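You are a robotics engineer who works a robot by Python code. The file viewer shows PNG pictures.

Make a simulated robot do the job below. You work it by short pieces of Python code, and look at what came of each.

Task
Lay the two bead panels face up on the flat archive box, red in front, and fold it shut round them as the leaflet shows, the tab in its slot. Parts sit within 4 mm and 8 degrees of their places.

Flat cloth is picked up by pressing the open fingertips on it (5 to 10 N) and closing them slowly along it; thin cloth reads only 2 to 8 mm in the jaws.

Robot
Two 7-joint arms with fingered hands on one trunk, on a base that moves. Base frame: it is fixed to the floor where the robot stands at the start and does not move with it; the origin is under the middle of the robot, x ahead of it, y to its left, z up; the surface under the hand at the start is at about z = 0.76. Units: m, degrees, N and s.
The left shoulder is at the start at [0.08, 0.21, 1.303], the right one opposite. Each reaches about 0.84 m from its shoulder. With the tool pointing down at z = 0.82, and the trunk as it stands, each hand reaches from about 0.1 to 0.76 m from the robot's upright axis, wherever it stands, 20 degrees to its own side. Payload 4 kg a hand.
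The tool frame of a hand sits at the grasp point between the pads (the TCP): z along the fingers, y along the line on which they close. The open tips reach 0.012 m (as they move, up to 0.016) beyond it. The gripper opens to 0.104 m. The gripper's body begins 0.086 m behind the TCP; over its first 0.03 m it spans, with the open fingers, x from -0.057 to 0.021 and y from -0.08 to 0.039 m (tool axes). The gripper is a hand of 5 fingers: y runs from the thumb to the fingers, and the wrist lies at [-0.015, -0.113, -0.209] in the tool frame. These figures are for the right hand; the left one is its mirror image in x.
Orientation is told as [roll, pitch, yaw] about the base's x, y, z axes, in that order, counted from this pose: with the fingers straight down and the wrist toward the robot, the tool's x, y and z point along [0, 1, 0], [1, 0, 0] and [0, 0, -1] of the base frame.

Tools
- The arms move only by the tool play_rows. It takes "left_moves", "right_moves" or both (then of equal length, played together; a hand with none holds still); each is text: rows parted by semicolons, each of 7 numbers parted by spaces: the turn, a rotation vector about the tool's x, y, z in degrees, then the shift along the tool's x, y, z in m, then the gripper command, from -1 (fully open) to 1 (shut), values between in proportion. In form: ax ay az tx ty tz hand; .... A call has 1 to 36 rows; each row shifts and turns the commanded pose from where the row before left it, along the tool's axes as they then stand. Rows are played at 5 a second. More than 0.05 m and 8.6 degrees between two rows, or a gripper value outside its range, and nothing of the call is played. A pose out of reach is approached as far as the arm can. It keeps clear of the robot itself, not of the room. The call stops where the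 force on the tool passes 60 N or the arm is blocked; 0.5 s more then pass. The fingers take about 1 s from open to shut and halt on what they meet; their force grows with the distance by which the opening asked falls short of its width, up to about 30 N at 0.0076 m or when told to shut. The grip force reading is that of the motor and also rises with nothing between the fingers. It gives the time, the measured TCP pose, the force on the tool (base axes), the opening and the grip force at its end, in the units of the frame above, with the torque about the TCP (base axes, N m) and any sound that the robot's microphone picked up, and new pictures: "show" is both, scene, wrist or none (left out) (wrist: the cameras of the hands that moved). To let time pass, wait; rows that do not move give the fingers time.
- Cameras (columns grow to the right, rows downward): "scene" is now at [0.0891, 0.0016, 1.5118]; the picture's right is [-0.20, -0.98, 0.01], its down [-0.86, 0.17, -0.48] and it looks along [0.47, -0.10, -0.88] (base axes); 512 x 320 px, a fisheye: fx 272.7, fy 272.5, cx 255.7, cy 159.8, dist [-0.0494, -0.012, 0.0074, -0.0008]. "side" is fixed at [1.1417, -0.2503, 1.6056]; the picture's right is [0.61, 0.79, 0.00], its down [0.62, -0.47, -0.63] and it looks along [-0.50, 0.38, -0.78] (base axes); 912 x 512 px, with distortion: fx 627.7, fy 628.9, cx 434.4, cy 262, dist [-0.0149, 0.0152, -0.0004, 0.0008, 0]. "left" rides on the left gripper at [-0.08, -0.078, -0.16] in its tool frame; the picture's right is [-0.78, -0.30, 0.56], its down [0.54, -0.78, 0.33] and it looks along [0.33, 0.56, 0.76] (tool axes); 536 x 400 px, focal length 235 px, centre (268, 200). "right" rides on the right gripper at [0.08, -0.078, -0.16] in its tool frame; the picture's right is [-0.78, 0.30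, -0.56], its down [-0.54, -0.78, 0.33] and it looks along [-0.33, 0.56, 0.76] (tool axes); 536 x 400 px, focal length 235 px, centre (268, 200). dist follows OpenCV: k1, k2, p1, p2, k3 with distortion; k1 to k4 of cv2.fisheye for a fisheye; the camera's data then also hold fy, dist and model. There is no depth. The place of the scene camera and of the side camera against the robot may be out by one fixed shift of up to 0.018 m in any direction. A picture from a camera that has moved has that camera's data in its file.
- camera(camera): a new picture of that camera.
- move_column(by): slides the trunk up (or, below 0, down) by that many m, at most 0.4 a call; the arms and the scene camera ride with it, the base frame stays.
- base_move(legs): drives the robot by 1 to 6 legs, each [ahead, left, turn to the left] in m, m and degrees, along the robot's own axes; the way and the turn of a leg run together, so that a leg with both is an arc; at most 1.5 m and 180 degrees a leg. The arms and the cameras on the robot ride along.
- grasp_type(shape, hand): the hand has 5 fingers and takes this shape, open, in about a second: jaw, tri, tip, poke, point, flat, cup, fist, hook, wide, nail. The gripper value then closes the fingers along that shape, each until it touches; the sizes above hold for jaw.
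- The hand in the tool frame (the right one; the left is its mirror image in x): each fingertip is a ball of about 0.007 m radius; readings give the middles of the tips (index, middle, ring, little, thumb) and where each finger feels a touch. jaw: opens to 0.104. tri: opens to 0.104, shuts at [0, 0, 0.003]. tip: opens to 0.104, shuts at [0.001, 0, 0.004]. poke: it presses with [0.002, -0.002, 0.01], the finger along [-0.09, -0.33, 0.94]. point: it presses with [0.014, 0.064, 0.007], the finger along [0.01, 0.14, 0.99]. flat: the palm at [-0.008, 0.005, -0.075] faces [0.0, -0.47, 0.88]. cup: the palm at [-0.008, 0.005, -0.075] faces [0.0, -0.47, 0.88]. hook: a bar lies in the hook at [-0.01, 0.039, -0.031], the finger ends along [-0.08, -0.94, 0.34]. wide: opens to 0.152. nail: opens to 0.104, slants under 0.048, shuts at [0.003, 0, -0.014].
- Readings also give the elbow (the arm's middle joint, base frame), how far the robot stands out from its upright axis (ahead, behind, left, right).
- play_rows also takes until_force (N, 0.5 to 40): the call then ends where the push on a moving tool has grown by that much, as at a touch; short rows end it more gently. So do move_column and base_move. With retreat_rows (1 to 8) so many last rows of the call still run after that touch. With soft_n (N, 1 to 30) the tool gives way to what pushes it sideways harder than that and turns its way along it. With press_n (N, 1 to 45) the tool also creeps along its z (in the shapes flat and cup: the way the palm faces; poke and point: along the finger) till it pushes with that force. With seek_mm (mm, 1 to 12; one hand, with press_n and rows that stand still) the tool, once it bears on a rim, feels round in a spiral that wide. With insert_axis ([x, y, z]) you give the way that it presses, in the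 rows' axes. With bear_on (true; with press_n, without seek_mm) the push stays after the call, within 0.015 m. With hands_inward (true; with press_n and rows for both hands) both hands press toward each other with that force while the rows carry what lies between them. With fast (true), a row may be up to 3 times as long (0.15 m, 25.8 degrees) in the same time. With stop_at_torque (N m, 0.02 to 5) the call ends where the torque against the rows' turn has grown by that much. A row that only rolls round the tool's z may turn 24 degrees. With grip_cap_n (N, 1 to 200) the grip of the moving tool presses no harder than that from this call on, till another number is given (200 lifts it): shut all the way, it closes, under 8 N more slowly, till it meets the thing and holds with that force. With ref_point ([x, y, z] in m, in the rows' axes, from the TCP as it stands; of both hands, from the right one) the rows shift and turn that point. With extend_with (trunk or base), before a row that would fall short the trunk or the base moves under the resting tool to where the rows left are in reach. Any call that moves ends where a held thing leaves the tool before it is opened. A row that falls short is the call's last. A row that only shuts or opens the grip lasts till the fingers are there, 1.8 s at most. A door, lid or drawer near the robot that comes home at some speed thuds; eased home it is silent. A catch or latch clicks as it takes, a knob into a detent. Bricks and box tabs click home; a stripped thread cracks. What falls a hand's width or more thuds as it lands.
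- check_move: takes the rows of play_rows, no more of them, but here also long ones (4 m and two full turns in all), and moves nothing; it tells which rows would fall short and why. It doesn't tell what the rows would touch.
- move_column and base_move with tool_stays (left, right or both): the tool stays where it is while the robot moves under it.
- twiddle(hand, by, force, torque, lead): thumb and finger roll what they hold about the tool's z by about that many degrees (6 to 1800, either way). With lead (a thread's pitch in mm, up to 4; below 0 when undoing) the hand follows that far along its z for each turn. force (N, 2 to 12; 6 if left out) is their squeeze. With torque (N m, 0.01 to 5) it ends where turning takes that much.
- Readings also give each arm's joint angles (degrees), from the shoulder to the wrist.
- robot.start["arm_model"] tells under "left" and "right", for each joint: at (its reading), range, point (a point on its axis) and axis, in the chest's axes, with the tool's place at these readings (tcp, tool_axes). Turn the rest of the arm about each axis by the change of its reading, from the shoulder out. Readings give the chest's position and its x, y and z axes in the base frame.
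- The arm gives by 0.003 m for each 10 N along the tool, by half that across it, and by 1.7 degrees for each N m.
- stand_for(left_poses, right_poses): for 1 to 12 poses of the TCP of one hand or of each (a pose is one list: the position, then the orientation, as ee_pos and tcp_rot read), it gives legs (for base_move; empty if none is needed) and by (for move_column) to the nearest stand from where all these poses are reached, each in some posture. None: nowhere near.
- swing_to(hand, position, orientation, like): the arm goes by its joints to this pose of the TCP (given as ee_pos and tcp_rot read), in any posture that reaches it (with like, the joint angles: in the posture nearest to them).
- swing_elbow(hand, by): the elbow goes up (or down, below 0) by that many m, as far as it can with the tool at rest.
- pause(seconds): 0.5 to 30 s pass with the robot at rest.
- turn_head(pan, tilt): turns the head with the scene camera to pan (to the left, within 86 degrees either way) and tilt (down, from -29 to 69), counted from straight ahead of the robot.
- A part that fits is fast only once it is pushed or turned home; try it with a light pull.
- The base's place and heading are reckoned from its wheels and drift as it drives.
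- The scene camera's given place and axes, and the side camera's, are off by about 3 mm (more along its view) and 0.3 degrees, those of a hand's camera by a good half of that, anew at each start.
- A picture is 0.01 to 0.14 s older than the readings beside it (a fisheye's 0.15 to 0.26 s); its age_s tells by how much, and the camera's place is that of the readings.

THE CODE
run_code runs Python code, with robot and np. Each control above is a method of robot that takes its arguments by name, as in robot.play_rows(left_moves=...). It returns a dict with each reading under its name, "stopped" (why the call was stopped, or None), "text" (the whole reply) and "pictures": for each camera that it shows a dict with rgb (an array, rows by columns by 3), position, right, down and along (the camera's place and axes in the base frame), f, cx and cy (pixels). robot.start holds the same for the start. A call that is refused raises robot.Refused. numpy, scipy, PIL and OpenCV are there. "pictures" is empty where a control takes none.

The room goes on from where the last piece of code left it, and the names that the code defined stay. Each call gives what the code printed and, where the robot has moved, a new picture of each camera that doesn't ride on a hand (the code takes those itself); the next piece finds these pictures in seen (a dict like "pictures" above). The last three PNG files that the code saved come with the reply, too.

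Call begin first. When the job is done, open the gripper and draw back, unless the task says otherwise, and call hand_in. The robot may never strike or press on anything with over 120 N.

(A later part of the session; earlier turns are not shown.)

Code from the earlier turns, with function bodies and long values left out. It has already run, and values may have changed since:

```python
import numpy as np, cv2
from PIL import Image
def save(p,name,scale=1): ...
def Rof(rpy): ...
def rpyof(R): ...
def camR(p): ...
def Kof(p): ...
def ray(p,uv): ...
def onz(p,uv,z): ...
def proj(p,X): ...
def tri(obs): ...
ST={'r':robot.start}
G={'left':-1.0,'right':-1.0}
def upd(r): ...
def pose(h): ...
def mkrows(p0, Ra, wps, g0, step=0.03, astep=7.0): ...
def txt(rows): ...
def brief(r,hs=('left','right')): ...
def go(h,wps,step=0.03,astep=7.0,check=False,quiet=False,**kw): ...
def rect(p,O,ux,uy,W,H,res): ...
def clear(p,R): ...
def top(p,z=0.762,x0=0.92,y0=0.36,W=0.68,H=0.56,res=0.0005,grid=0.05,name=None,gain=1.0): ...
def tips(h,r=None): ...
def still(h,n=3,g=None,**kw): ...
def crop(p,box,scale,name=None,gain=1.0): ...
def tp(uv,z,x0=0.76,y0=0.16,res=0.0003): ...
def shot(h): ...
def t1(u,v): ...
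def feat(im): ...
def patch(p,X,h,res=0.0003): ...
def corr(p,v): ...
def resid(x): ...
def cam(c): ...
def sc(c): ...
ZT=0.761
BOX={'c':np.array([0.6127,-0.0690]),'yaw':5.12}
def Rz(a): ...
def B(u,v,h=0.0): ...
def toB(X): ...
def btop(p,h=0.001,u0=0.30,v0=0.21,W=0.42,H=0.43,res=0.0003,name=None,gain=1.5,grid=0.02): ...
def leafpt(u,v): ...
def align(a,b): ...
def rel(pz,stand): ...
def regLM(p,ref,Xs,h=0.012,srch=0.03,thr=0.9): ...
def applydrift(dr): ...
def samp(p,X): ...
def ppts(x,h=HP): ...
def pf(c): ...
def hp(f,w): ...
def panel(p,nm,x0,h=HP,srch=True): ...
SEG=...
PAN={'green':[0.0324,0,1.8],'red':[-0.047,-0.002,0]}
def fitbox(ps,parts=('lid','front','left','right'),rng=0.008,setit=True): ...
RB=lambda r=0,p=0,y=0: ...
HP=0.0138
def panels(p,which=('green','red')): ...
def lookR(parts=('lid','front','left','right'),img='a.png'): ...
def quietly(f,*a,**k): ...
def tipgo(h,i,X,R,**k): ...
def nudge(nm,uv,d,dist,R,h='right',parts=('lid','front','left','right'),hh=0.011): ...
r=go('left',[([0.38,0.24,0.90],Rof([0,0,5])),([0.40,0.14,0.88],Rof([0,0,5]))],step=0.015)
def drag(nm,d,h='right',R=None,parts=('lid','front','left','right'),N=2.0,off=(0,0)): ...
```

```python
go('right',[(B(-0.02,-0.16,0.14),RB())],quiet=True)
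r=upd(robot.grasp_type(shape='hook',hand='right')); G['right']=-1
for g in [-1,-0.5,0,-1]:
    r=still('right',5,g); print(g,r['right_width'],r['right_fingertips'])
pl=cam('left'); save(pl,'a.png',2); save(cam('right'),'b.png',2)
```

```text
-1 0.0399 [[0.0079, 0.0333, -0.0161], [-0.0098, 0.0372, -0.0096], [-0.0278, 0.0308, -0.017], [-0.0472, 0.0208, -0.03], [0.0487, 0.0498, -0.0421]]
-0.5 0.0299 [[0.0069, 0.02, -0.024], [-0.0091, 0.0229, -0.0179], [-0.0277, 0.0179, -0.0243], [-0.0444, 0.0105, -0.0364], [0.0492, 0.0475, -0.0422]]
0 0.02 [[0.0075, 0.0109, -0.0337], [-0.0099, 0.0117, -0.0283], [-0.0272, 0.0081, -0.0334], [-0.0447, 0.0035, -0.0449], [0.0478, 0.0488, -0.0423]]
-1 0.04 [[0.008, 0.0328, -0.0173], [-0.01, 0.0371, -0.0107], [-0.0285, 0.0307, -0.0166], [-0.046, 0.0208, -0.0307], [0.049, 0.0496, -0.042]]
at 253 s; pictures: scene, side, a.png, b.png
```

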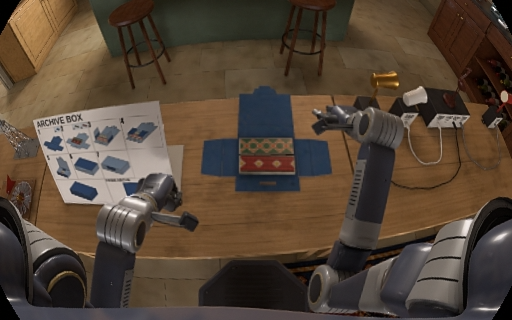

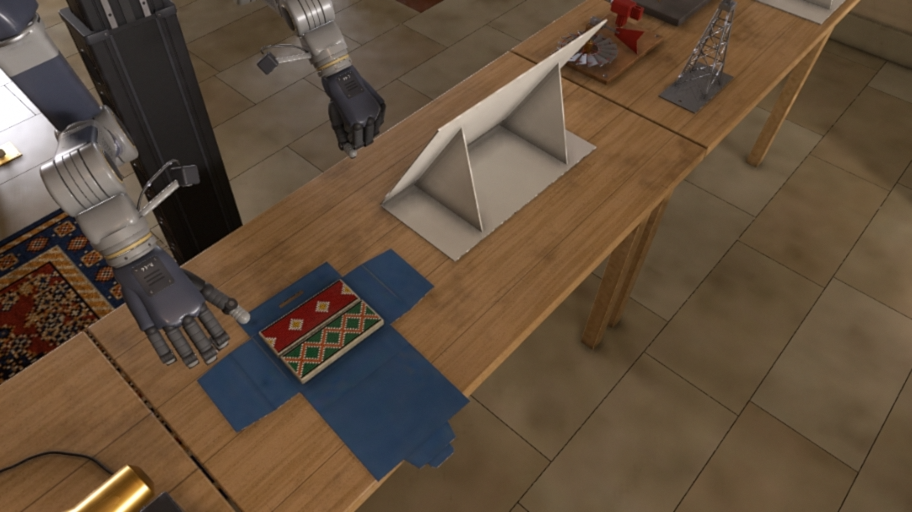

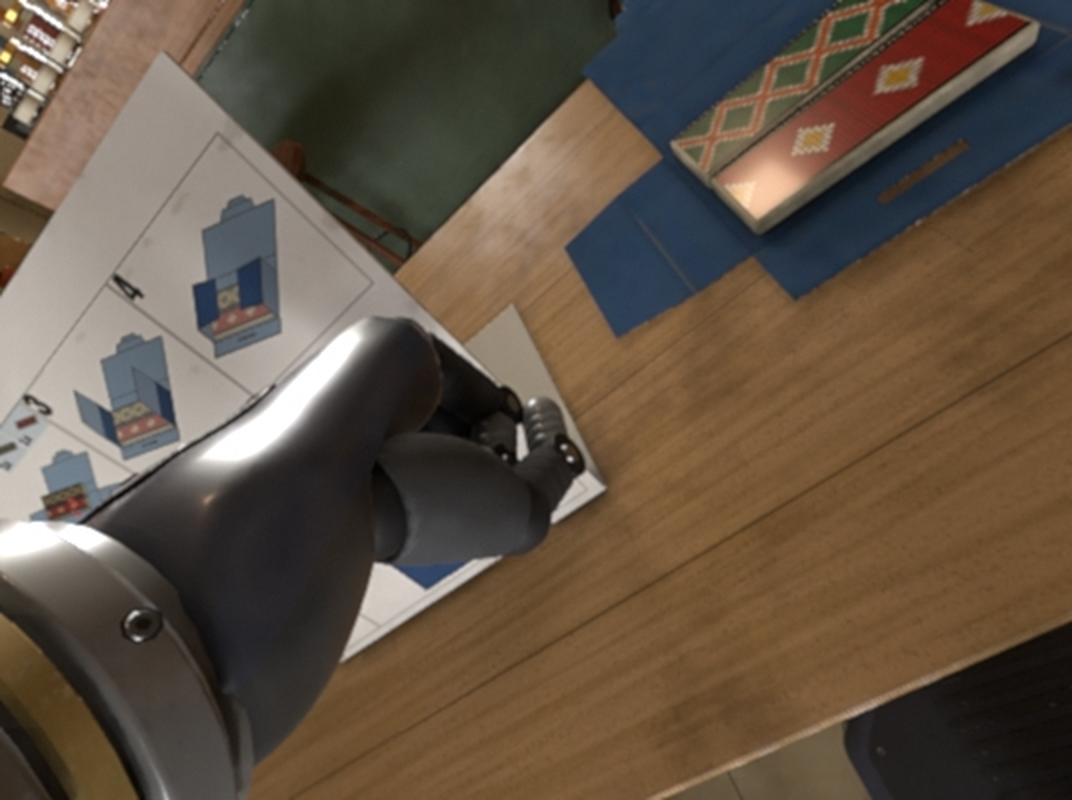

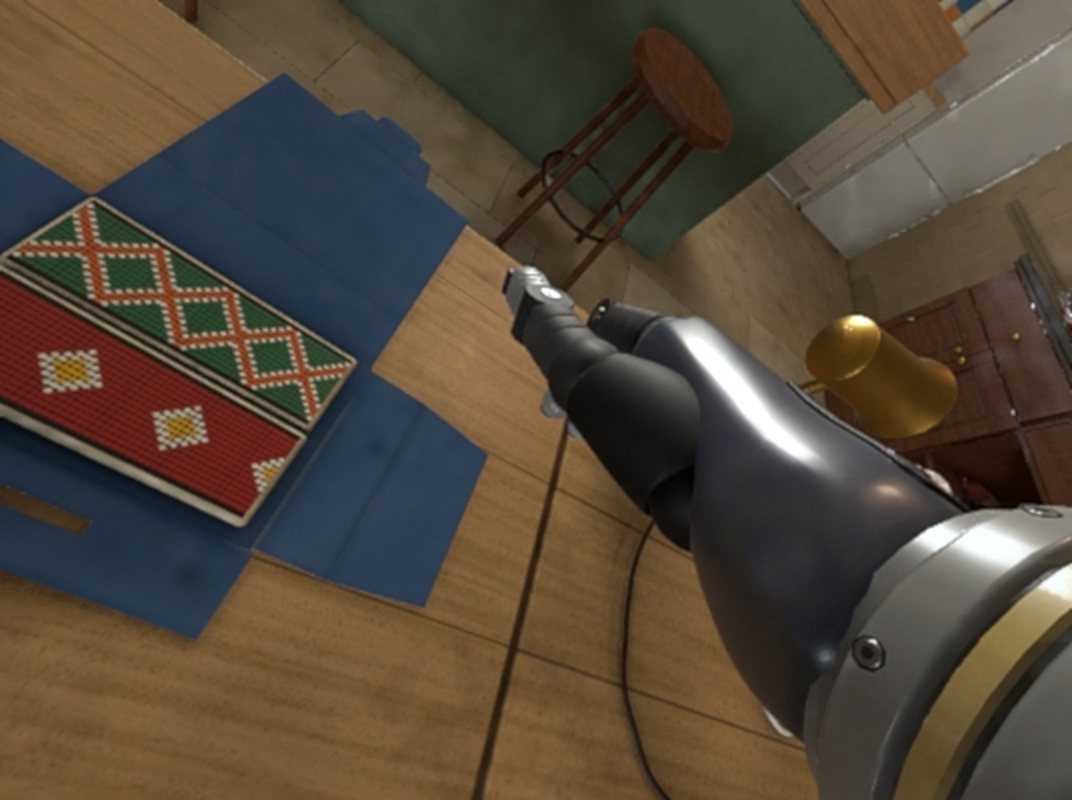

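```python
tipgo('right',1,B(0.078,-0.172,0.04),RB(),quiet=True)
tipgo('right',1,B(0.078,-0.172,0.013),RB(),step=0.006,quiet=True)
r=still('right',6,press_n=3); brief(r,('right',)); print(toB(tips('right')))
pa=cam('right'); fitbox(pa,('lid','front'))
for i in range(2):
    r=upd(robot.play_rows(right_moves=txt([[0,0,0,0,-0.002,0,-1]]*6),press_n=3)); brief(r,('right',)); print(toB(tips('right'))[1])
    pa=cam('right'); fitbox(pa,('lid','front'))
save(pa,'b.png',2); crop(cam('side'),(150,270,350,450),5,'a.png',1.5)
```

```text
t 257.7 stopped: None
  right [0.6638, -0.2303, 0.7553] [-0.1, -0.3, 5.8] F [0.1, -0.1, 2.1] M [0.02, -0.07, 0.0] w 0.0398 gf 0.0
  >> left_mean force: [0.03, -0.08, 0.2]
  >> right_mean force: [-0.09, 0.07, 0.49]
  >> right_touch: [-, [-0.0097, 0.0332, -0.0036], -, -, -]
  >> right joints allow a turn about the tool's z of: [130.0, -120.0]
  >> stops so far: 1
[[ 0.0739 -0.1538  0.0118]
 [ 0.0774 -0.1716  0.0059]
 [ 0.0719 -0.1903  0.0111]
 [ 0.062  -0.2078  0.0252]
 [ 0.0905 -0.1127  0.0365]]
box fit n 37 du,dv mm [0.  0.8] dyaw -0.06 bias 0.0 res 0.04
t 259.2 stopped: None
  right [0.6518, -0.2312, 0.7571] [0.0, -0.5, 5.7] F [1.4, 0.0, 3.2] M [-0.04, -0.1, -0.02] w 0.0397 gf 0.1
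  >> right_touch: [-, [-0.0084, 0.0323, -0.0033], -, -, -]
  >> right joints allow a turn about the tool's z of: [140.0, -120.0]
  >> stops so far: 1
[ 0.0665 -0.1721  0.006 ]
box fit n 39 du,dv mm [0. 0.] dyaw 0.15 bias -0.0 res 0.03
t 260.9 stopped: None
  right [0.6404, -0.2329, 0.7575] [0.1, -0.4, 5.7] F [0.9, 0.6, 2.6] M [-0.03, -0.12, 0.03] w 0.0399 gf 0.2
  >> right_touch: [-, [-0.0077, 0.0334, -0.004], -, -, -]
  >> right joints allow a turn about the tool's z of: [150.0, -140.0]
  >> stops so far: 1
[ 0.0549 -0.173   0.0083]
box fit n 37 du,dv mm [0.  1.2] dyaw -2.08 bias -0.0 res 0.06
at 261 s; pictures: scene, side, b.png, a.png
```

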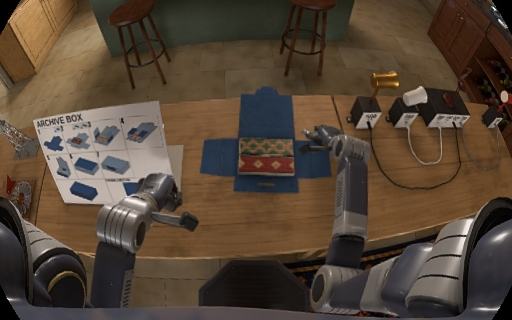

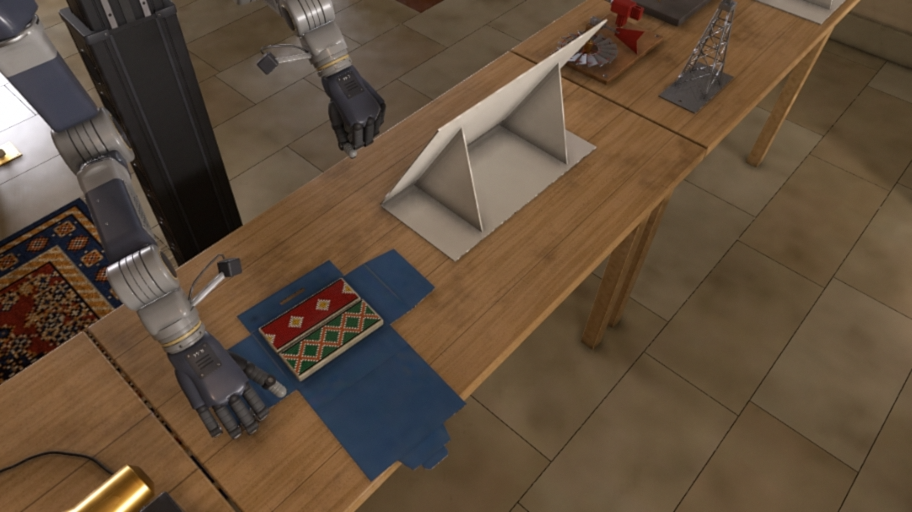

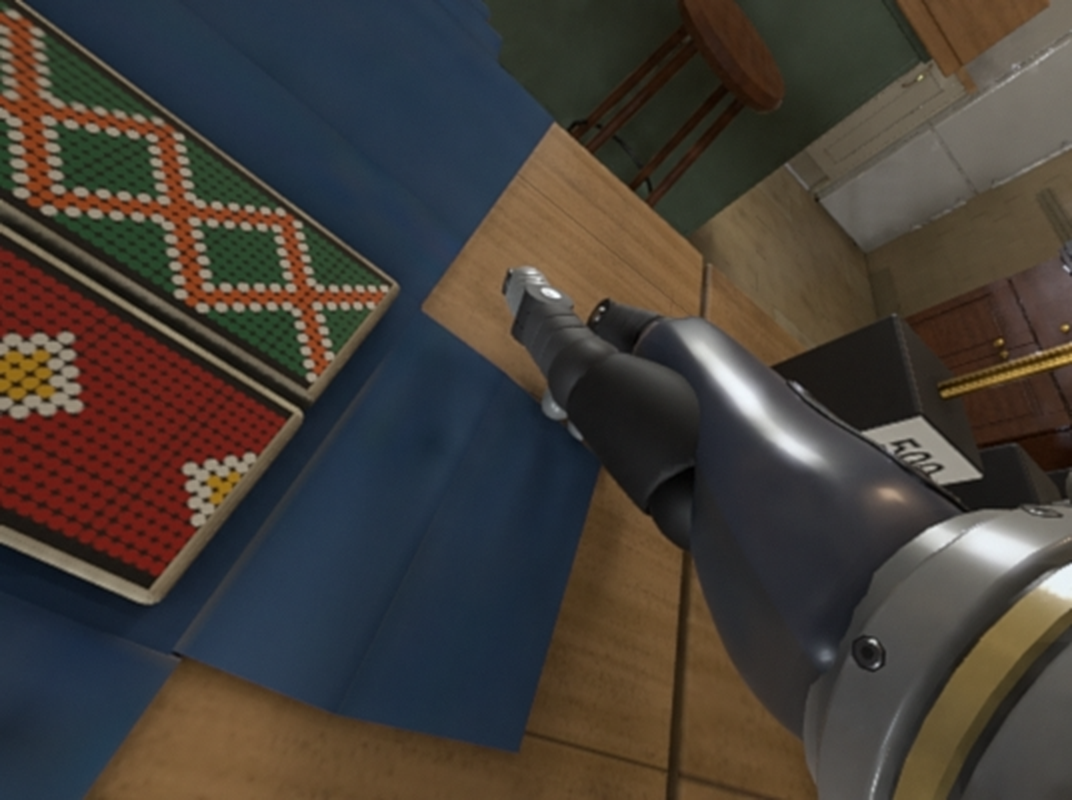

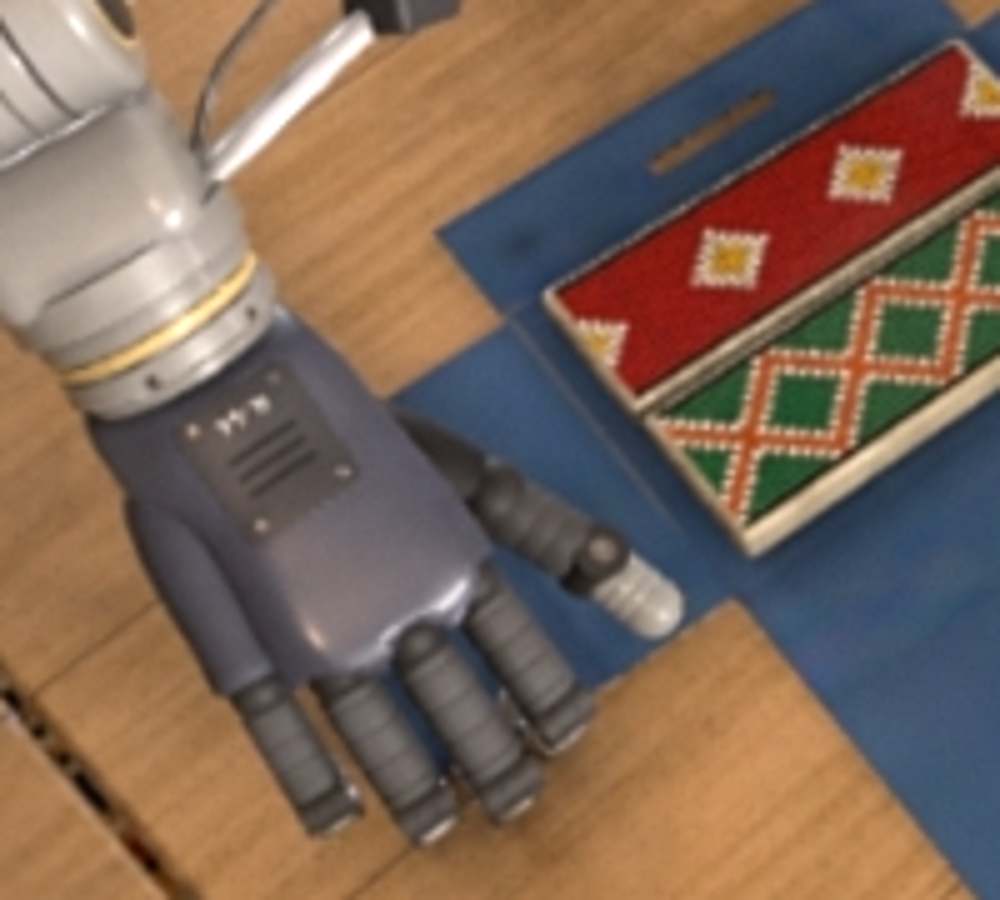

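```python
p,R=pose('right')
d=Rz(BOX['yaw'])@np.array([-0.002,0.0,0.012])
r=go('right',[(p+d,R)],step=0.002); print(toB(tips('right'))[1])
pa=cam('right'); fitbox(pa,('lid','front'))
save(pa,'b.png',2); crop(cam('side'),(150,270,350,450),5,'a.png',1.5)
```

```text
t 262.6 stopped: None
  right [0.637, -0.2326, 0.7668] [0.0, -0.2, 5.7] F [-0.2, -0.4, 0.9] M [-0.03, -0.02, -0.01] w 0.0396 gf 0.0
  >> right joints allow a turn about the tool's z of: [160.0, -150.0]
  >> stops so far: 1
[ 0.0575 -0.1716  0.0154]
box fit n 41 du,dv mm [0. 1.] dyaw -0.45 bias -0.0 res 0.04
at 263 s; pictures: scene, side, b.png, a.png
```

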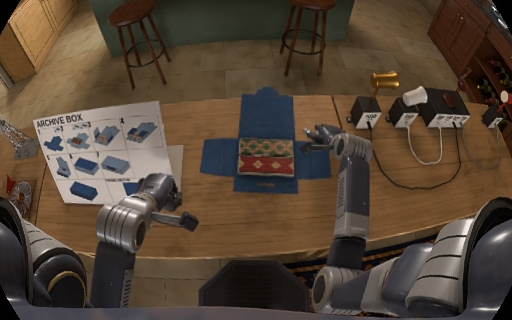

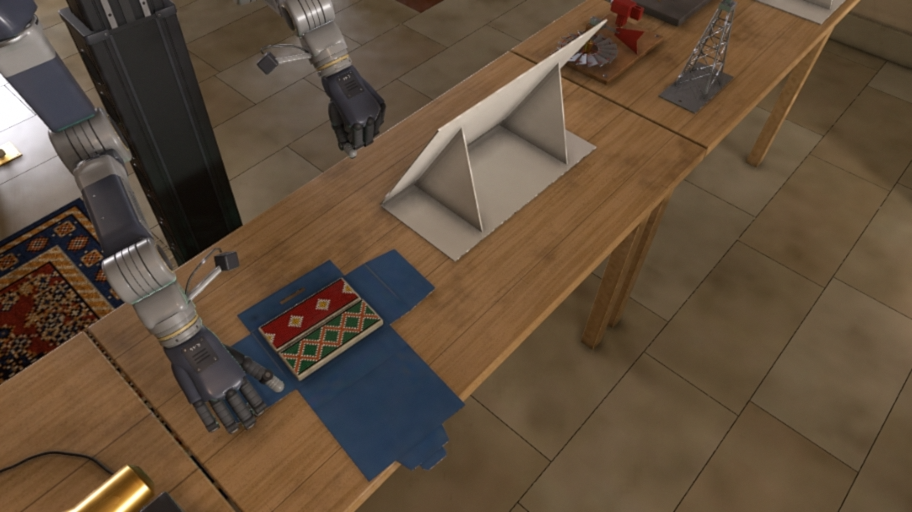

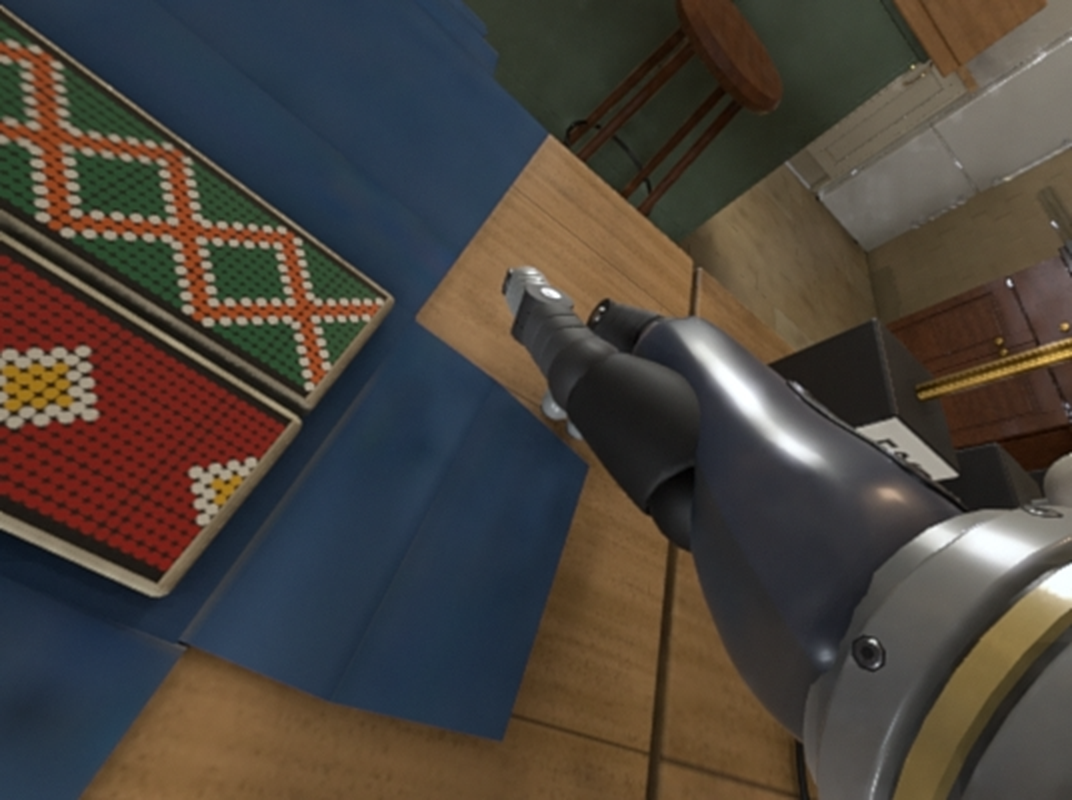

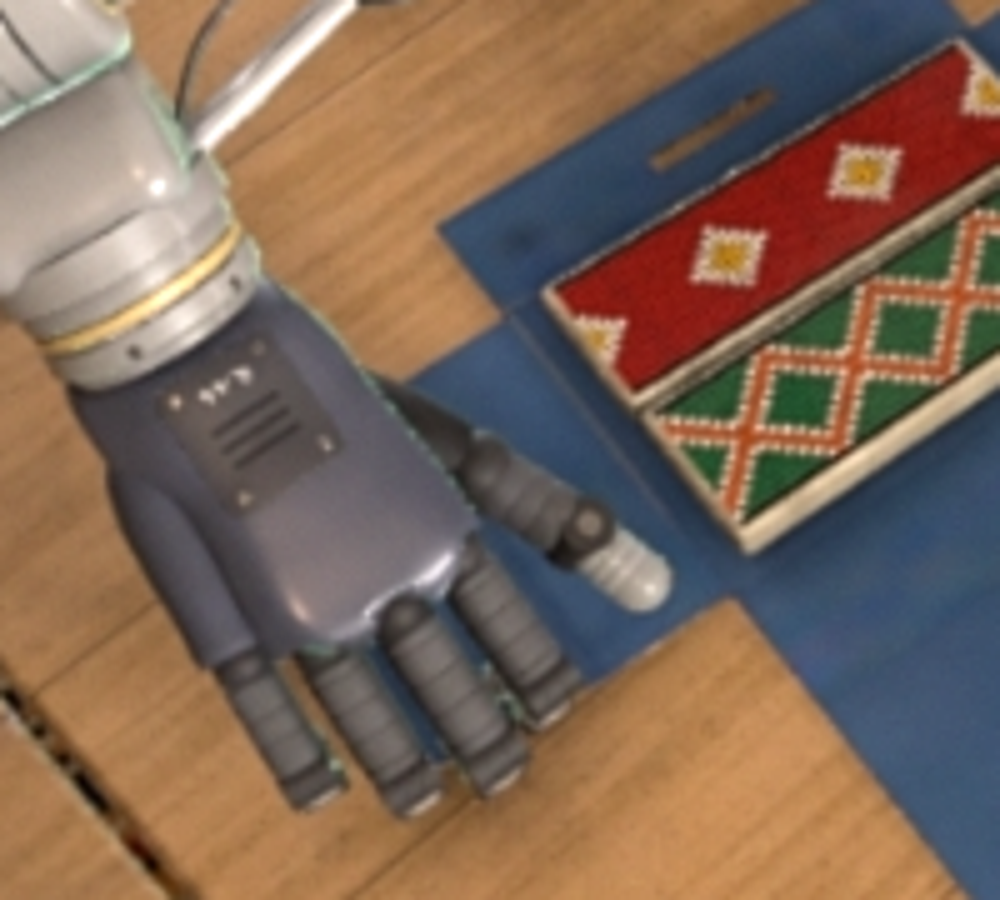

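```python
p,R=pose('right')
go('right',[(p+[0.005,0,0.08],R)],quiet=True)
upd(robot.grasp_type(shape='jaw',hand='right')); still('right',3,-1)
p1=lookR(img=None)
go('right',[([0.42,-0.25,0.93],Rof([0,15,5]))],quiet=True); still('right',2)
pe=cam('right'); pl=cam('left')
kw2=dict(z=0.761,x0=0.56,y0=0.2,W=0.6,H=0.34,res=0.0005,gain=1.4,grid=0.05)
Image.fromarray(np.vstack([top(pe,**kw2),top(pl,**kw2)])).save('a.png')
```

```text
box fit n 138 du,dv mm [-3.7 -0.1] dyaw -0.05 bias 0.3 res 0.15
green [31.   1.4 -0.1] 0.98
red [-28.6   1.   -0.5] 0.98
at 274 s; pictures: scene, side, a.png
```

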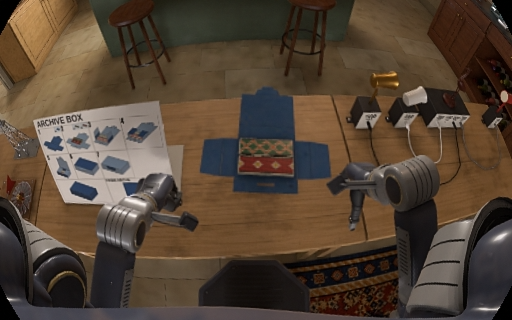

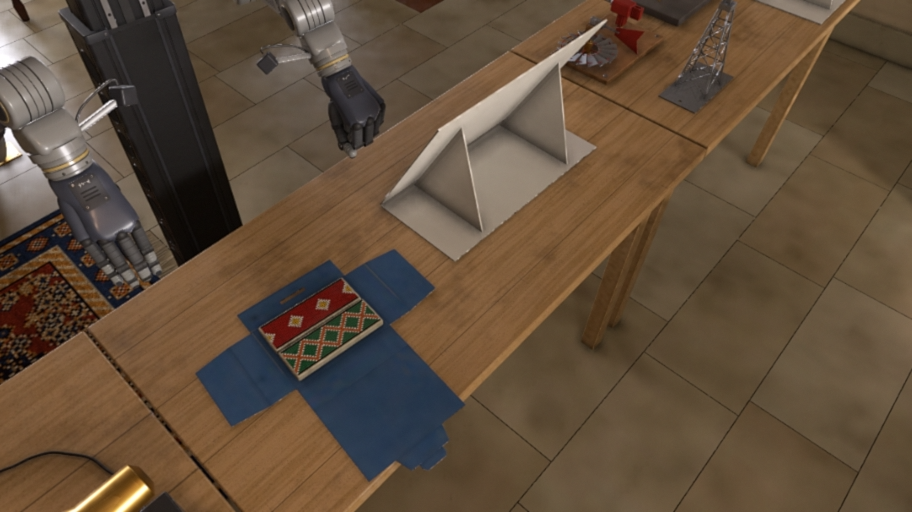

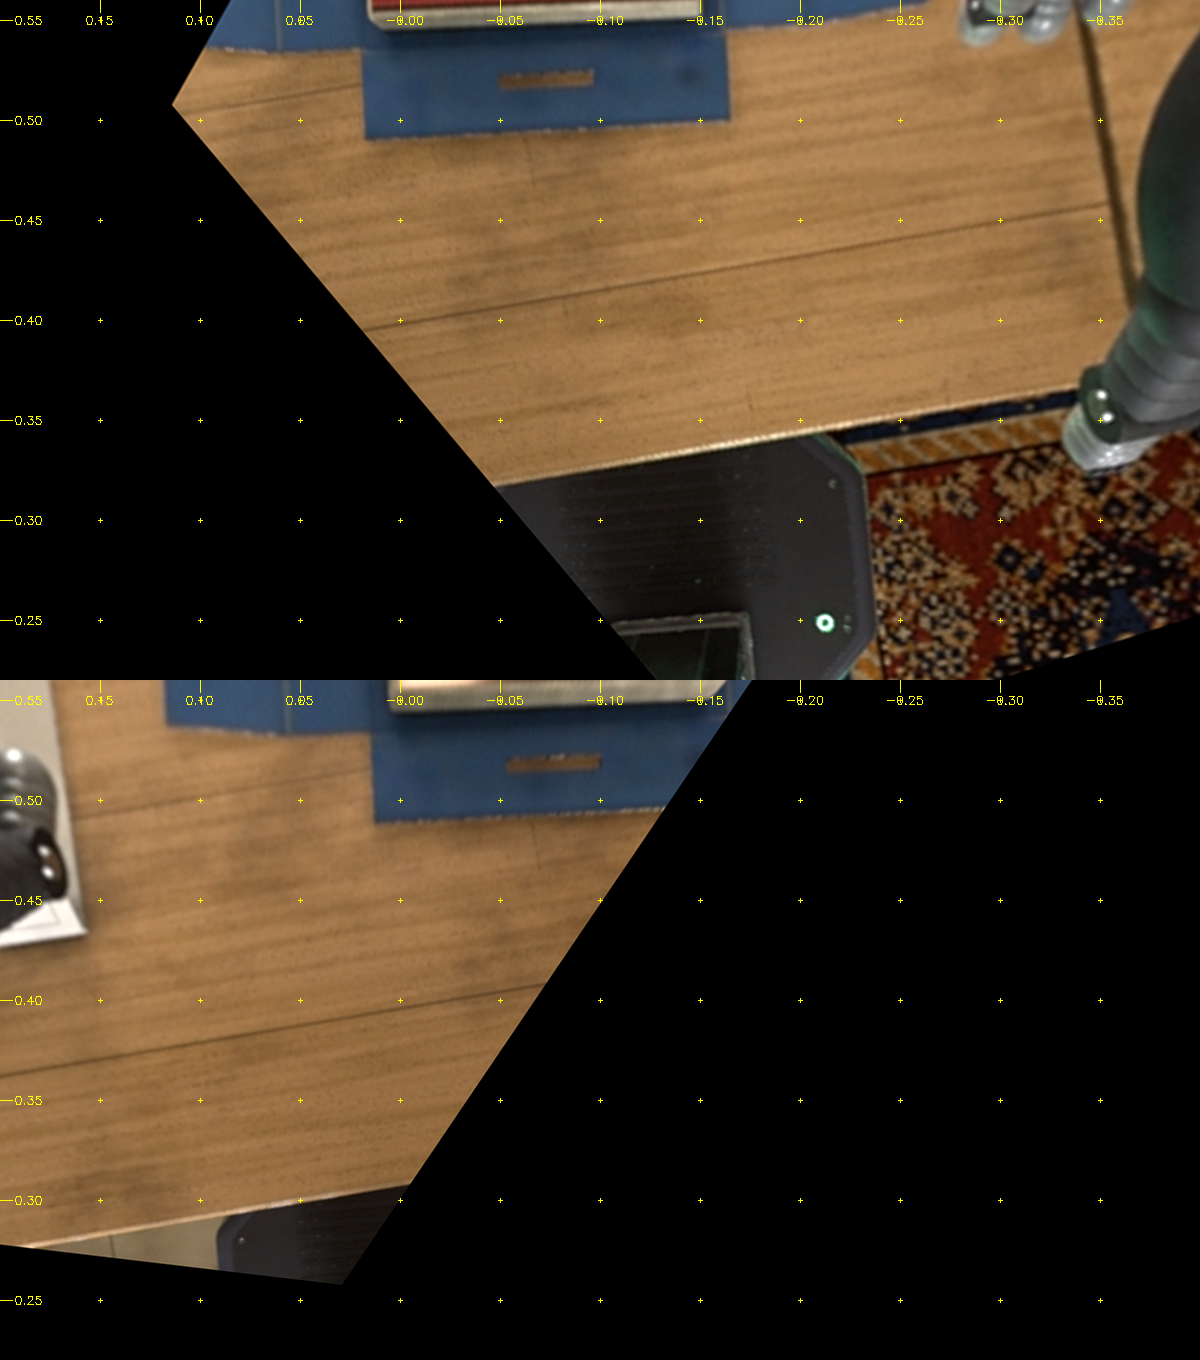

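```python
print(BOX)
go('right',[(B(0.14,0.005,0.07),RB(),-1),(B(0.14,0.005,0.018),RB())],step=0.02)
r=still('right',8,press_n=6); brief(r,('right',)); print(toB(tips('right')))
def slide(h,c1,yaw1,N=6,step=0.007,astep=0.6):
    p,R=pose(h); rel_=toB(p); dy=yaw1-BOX['yaw']
    p1_=np.array([c1[0],c1[1],ZT])+Rz(yaw1)@rel_
    r=go(h,[(p1_,Rz(dy)@R)],step=step,astep=astep,press_n=N)
    BOX['c']=np.array(c1,float);BOX['yaw']=yaw1
    return r
CT=np.array([0.3708,-0.128])
c0=BOX['c'].copy()
slide('right',c0+(CT-c0)*0.35,BOX['yaw']+2.5)
ds=cam('side'); fitbox(ds,setit=False)
```

```text
{'c': array([ 0.6027, -0.0706]), 'yaw': np.float64(3.1931415518991106)}
t 282.1 stopped: None
  right [0.7402, -0.0576, 0.7789] [-0.4, -0.2, 3.6] F [0.6, 0.6, -0.4] M [0.02, -0.06, 0.0] w 0.0975 gf 0.0
  >> right joints allow a turn about the tool's z of: [50.0, -80.0]
  >> stops so far: 1
t 284.2 stopped: None
  right [0.7418, -0.0567, 0.7737] [-0.4, -1.1, 3.6] F [-2.3, 1.0, 6.2] M [-0.06, -0.35, 0.05] w 0.0977 gf 0.1
  >> left_mean force: [-0.15, 0.01, 0.04]
  >> right_mean force: [-1.32, 0.28, 3.71]
  >> right_touch: [-, [-0.0088, 0.0591, 0.0121], -, -, -]
  >> right joints allow a turn about the tool's z of: [50.0, -70.0]
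  >> stops so far: 1
[[ 0.1976  0.013   0.0111]
 [ 0.1979 -0.0042  0.0096]
 [ 0.2001 -0.0212  0.0141]
 [ 0.1962 -0.0366  0.0327]
 [ 0.0798  0.0049  0.0096]]
t 287.4 stopped: None
  right [0.66, -0.0709, 0.772] [0.0, -1.1, 5.7] F [1.4, 0.2, 6.8] M [0.0, -0.23, -0.04] w 0.094 gf 0.1
  >> right_touch: [-, [-0.0096, 0.0598, 0.0107], -, -, [0.0032, -0.058, 0.0073]]
  >> right joints allow a turn about the tool's z of: [90.0, -110.0]
  >> stops so far: 1
box fit n 54 du,dv mm [0. 9.] dyaw -2.13 bias 0.24 res 0.08
at 288 s; pictures: scene, side
```

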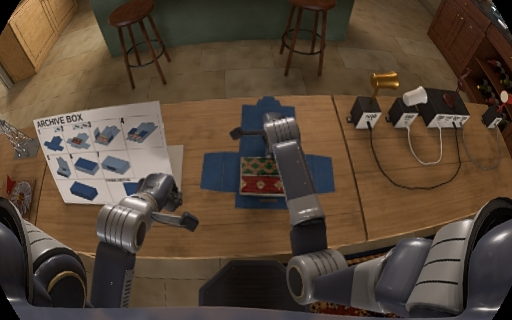

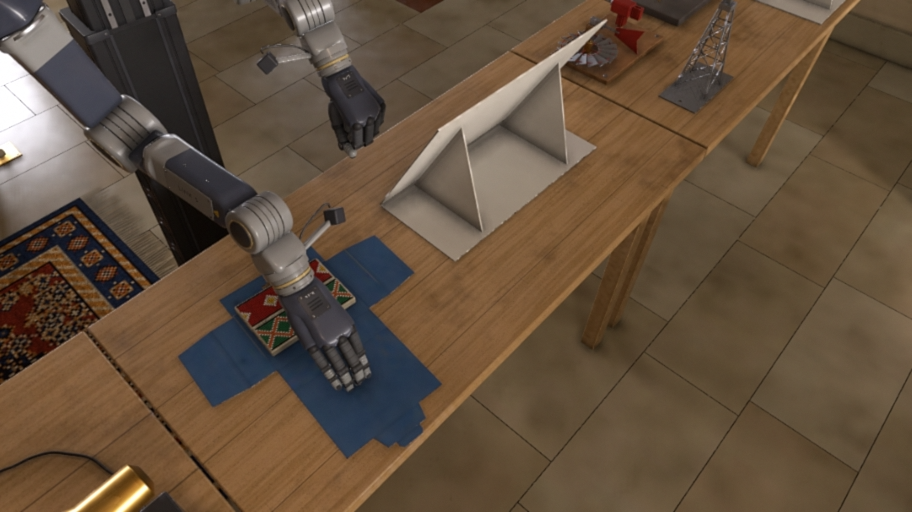

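```python
def coarse(ps,parts=('lid','front','left','right'),R_=0.024,A_=8):
    if isinstance(ps,dict): ps=[ps]
    pts=[];nr=[]
    for k in parts:
        for u0,v0,u1,v1,nu,nv in SEG[k]:
            for s in np.linspace(0,1,max(2,int(np.hypot(u1-u0,v1-v0)/0.008))): pts.append([u0+(u1-u0)*s,v0+(v1-v0)*s,0.001]);nr.append([nu,nv,0])
    pts=np.array(pts);nr=np.array(nr,float);res=0.001;best=(-1e9,)
    c=B(0,0,0.001)
    F=[]
    for p in ps:
        im=rect(p,c+[0.35,0.35,0],[0,-1,0],[-1,0,0],0.7,0.7,res); F.append(feat(im))
    for a in np.arange(-A_,A_+.1,1.0):
        M=Rz(BOX['yaw']+a); I=(pts-nr*0.003)@M.T; O=(pts+nr*0.003)@M.T
        for dx in np.arange(-R_,R_+1e-6,0.002):
            for dy in np.arange(-R_,R_+1e-6,0.002):
                ii=np.clip(((0.35-I[:,:2]-[dx,dy])/res).astype(int),0,698); oo=np.clip(((0.35-O[:,:2]-[dx,dy])/res).astype(int),0,698)
                s=sum(((f[ii[:,0],ii[:,1]]>0.2)&(f[oo[:,0],oo[:,1]]<-0.15)).sum() for f in F)
                if s>best[0]: best=(s,dx,dy,a)
    print('coarse',best); BOX['c']=BOX['c']+best[1:3]; BOX['yaw']+=best[3]
coarse(ds); fitbox(ds); print(BOX)
c0=BOX['c'].copy()
slide('right',c0+(CT-c0)*0.6,BOX['yaw']+4.5,N=8)
ds=cam('side'); coarse(ds); fitbox(ds); print(BOX)
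```

```text
coarse (np.int64(42), np.float64(0.024000000000000042), np.float64(0.01000000000000003), np.float64(-2.0))
box fit n 126 du,dv mm [0.  1.2] dyaw -0.35 bias 0.21 res 0.1
{'c': array([ 0.5455, -0.0795]), 'yaw': np.float64(3.347633635510661)}
t 293.6 stopped: None
  right [0.5547, -0.0901, 0.7717] [0.2, -0.8, 10.3] F [2.8, -0.1, 7.8] M [-0.02, -0.34, 0.04] w 0.0934 gf 0.1
  >> right_touch: [-, [-0.0095, 0.0643, 0.0113], -, -, [0.0039, -0.0601, 0.0068]]
  >> right joints allow a turn about the tool's z of: [160.0, -190.0]
  >> stops so far: 1
coarse (np.int64(35), np.float64(0.012000000000000031), np.float64(0.008000000000000028), np.float64(-2.0))
box fit n 103 du,dv mm [0.  0.8] dyaw -0.03 bias 0.2 res 0.08
{'c': array([ 0.4526, -0.0998]), 'yaw': np.float64(5.8199181799308395)}
at 294 s; pictures: scene, side
```

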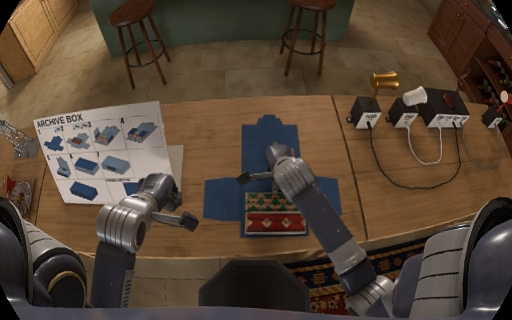

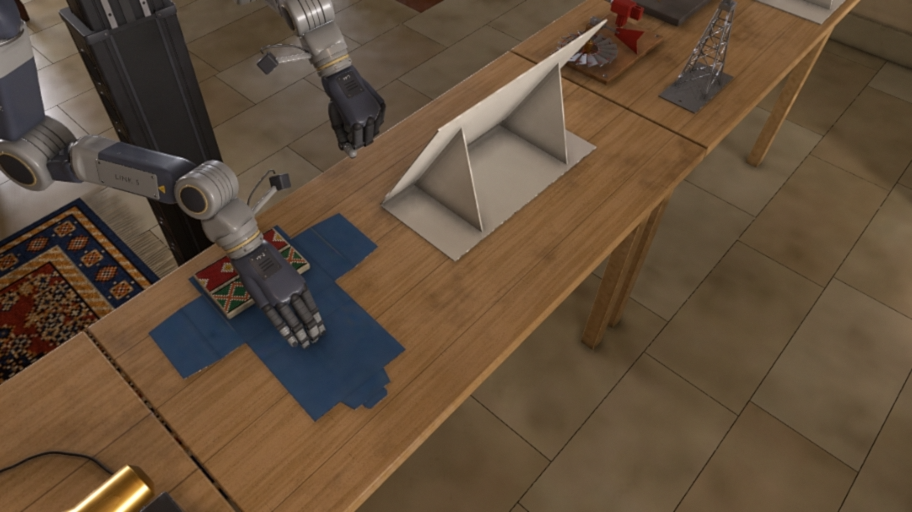

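```python
ps=cam('scene')
kw3=dict(u0=0.30,v0=0.21,W=0.42,H=0.46,res=0.0006,grid=0.02)
Image.fromarray(np.hstack([btop(ds,**kw3),btop(ps,**kw3)])).save('a.png')
```

```text
at 296 s; pictures: a.png
```

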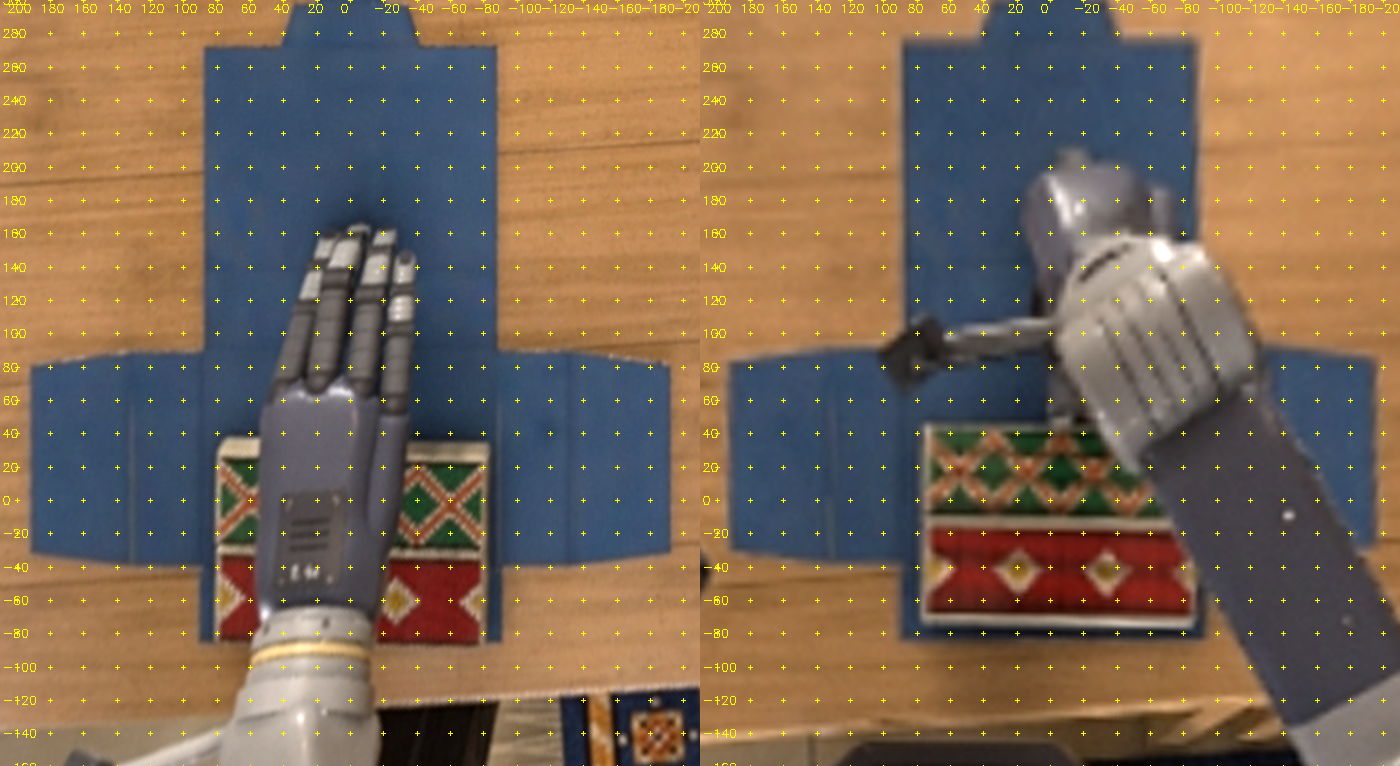

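```python
p,R=pose('right')
go('right',[(p+[0.002,0,0.02],R),(p+[0.004,0,0.09],R)],step=0.01,quiet=True)
BOX['c']=B(0.025,0)[:2]
go('right',[([0.52,-0.27,0.90],Rof([0,0,8]))],quiet=True)
r=upd(robot.base_move(legs=[[-0.17,-0.03,0],[0,0,4.7]])); brief(r); print(r['robot x, y, heading'],r['left_elbow'],r['right_elbow'])
PAN={'green':[-0.016,0,-1],'red':[-0.074,0,-1]}
go('right',[(B(-0.01,-0.115,0.13),RB(10,8,5))],quiet=True); still('right',2)
p1=cam('right'); coarse(p1,R_=0.016,A_=3); fitbox(p1); panels(p1); print(BOX)
btop(p1,h=HP,name='a.png',u0=0.13,v0=0.2,W=0.4,H=0.28,res=0.0003,grid=0.01)
```

```text
t 306.1 stopped: None
  left [0.2094, 0.115, 0.8797] [0.0, 0.1, 9.7] F [0.4, -0.2, -0.4] M [0.0, 0.01, -0.01] w 0.0 gf 0.2
  right [0.3621, -0.2822, 0.9004] [-0.1, -0.1, 12.8] F [-0.3, -0.6, 1.0] M [-0.02, -0.02, 0.02] w 0.0979 gf 0.1
  >> stops so far: 1
[-0.0493, -0.1358, 10.1] [-0.1954, 0.0954, 1.029] [-0.0031, -0.4337, 0.986]
coarse (np.int64(63), np.float64(-0.004), np.float64(0.0), np.float64(0.0))
box fit n 117 du,dv mm [ 0.1 -0.8] dyaw 0.27 bias -0.02 res 0.1
green [-15.6  -4.3  -1.1] 0.97
red [-73.4  -3.6  -0.8] 0.98
{'c': array([ 0.4737, -0.0981]), 'yaw': np.float64(6.09212439461014)}
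at 309 s; pictures: scene, side, a.png
```

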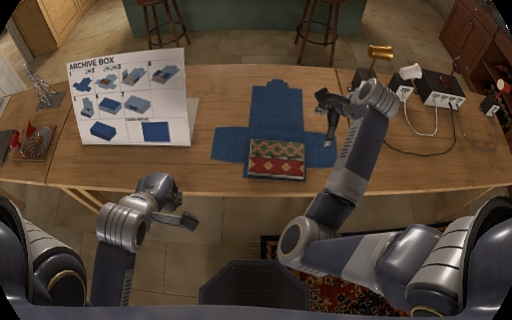

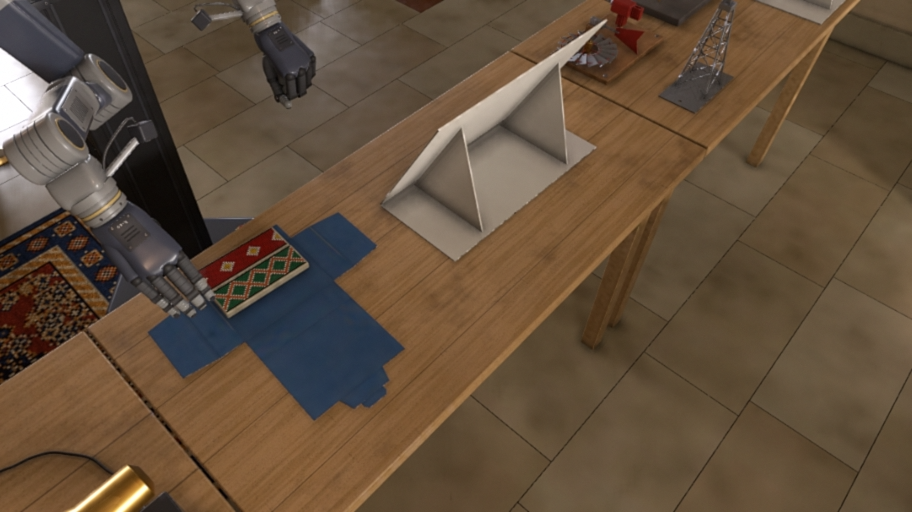

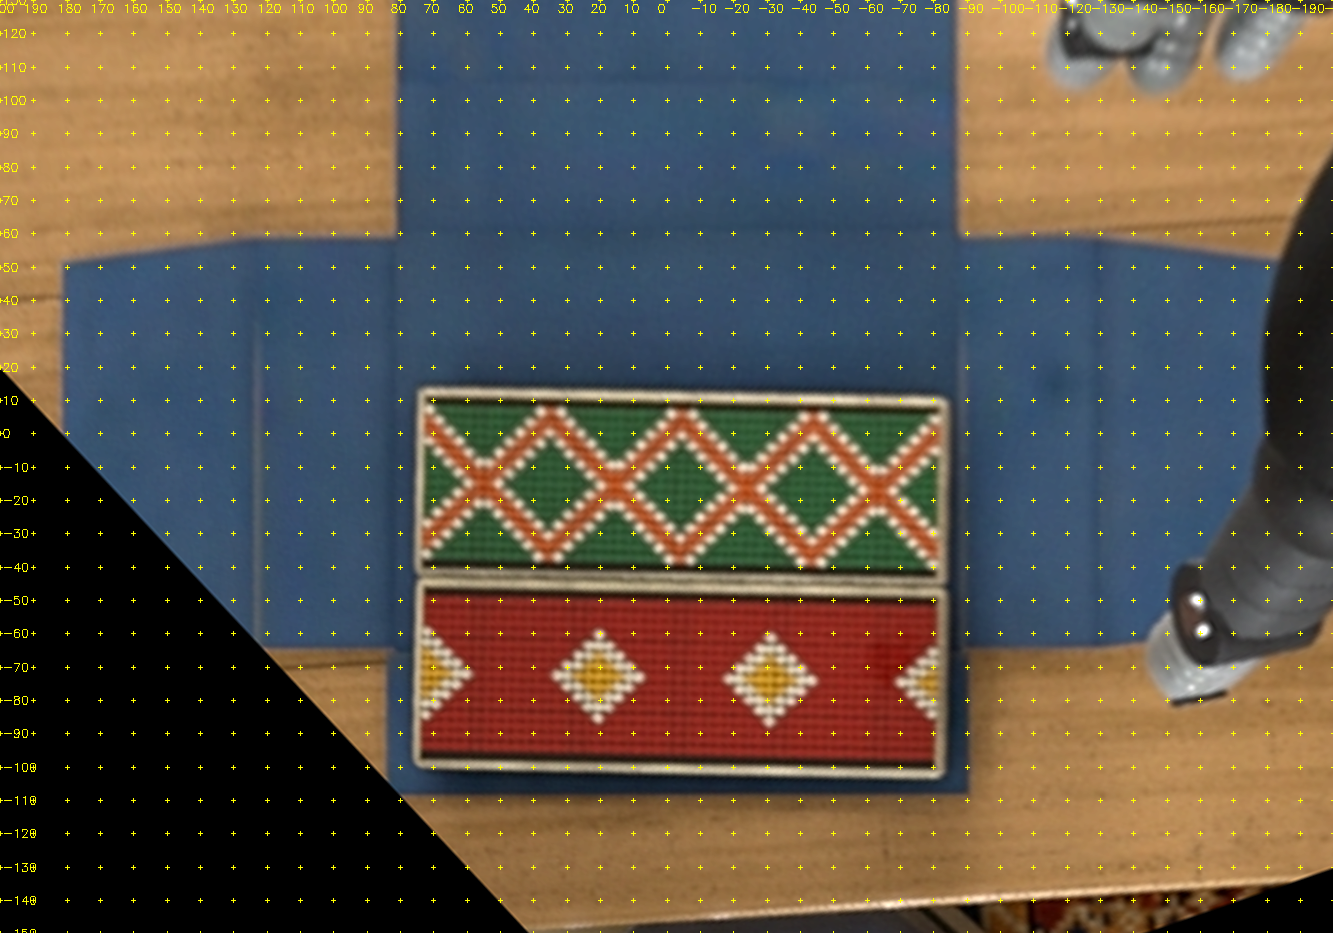

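```python
go('right',[(B(-0.02,-0.12,0.12),RB(0,-20,30))],quiet=True)
upd(robot.grasp_type(shape='poke',hand='right'))
upd(robot.grasp_type(shape='jaw',hand='left')); G['left']=-0.7
r=go('left',[(B(-0.10,0.17,0.10),RB(0,0,-5),-0.7),(B(0,0.150,0.05),RB(0,0,-5)),(B(0,0.150,0.018),RB(0,0,-5))],step=0.02)
r=still('left',10,press_n=10,bear_on=True); brief(r,('left',)); print(toB(tips('left')),r['left_elbow'])
RD=RB(0,-35,35)
tipgo('right',0,B(-0.010,-0.004,0.045),RD); tipgo('right',0,B(-0.010,-0.004,0.024),RD,step=0.008,quiet=True)
r=still('right',6,press_n=4); brief(r); print(toB(tips('right')[0]))
pl=cam('left'); pr=cam('right'); save(pl,'a.png',1.6); save(pr,'b.png',1.6)
fitbox(pl,setit=False); fitbox(pr,setit=False); print(panel(pl,'green',PAN['green'],h=HP),panel(pr,'green',PAN['green'],h=HP))
```

```text
t 320.2 stopped: None
  left [0.4592, 0.0507, 0.7792] [0.2, -0.1, 1.5] F [0.7, -1.2, -0.2] M [0.0, -0.01, 0.0] w 0.0865 gf 0.1
  >> left joints allow a turn about the tool's z of: [120.0, -120.0]
  >> stops so far: 1
t 322.7 stopped: None
  left [0.4605, 0.051, 0.7729] [0.2, -1.0, 1.6] F [-3.5, -0.4, 10.5] M [0.06, -0.25, 0.08] w 0.0875 gf 0.1
  >> left_mean force: [-1.86, 0.13, 8.16]
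  >> left_still pressing with: 10
  >> left_touch: [-, [0.009, 0.0518, 0.0117], -, -, [-0.0021, -0.0558, 0.0112]]
  >> right_mean force: [0.06, 0.15, 0.02]
  >> left joints allow a turn about the tool's z of: [110.0, -120.0]
  >> stops so far: 1
[[ 0.0536  0.1391  0.0085]
 [ 0.0543  0.1564  0.0084]
 [ 0.0564  0.1722  0.0125]
 [ 0.0585  0.1885  0.0285]
 [-0.0488  0.1536  0.0083]] [0.0455, 0.0789, 0.9629]
t 325.0 stopped: None
  right [0.4631, -0.1048, 0.8092] [0.1, -34.4, 41.5] F [0.4, -0.1, 0.2] M [0.01, -0.01, 0.03] w 0.0002 gf 0.1
  >> left_still pressing with: 10
  >> left_touch: [-, [0.0085, 0.054, 0.0118], -, -, [0.0007, -0.0535, 0.01]]
  >> right joints allow a turn about the tool's z of: [0.0, -290.0]
  >> stops so far: 1
t 327.8 stopped: None
  left [0.4607, 0.0515, 0.774] [0.3, -0.4, 1.4] F [1.5, 0.1, 9.4] M [0.02, 0.07, 0.01] w 0.0875 gf 0.8
  right [0.4655, -0.1053, 0.7827] [-0.2, -35.4, 41.0] F [-1.5, -0.7, 3.7] M [0.0, -0.02, 0.02] w 0.0002 gf 0.0
  >> left_mean force: [0.95, 0.07, 9.35]
  >> left_still pressing with: 10
  >> left_touch: [-, [0.0083, 0.0505, 0.0112], -, -, [-0.0031, -0.0548, 0.0103]]
  >> right_mean force: [-0.09, -0.45, 1.84]
  >> right_touch: [[0.0029, -0.0018, 0.0072], -, -, -, -]
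  >> right joints allow a turn about the tool's z of: [330.0, -290.0]
  >> stops so far: 1
[-0.0083 -0.0041  0.02  ]
box fit n 55 du,dv mm [ 0.2 -0.8] dyaw -0.11 bias 0.1 res 0.06
box fit n 84 du,dv mm [ 1.9 -0.1] dyaw -0.0 bias -0.07 res 0.29
(array([-15. ,  -5.4,  -1.2]), np.float64(0.86)) (array([-11.6,  -4.7,  -1. ]), np.float64(0.63))
at 328 s; pictures: scene, side, a.png, b.png
```

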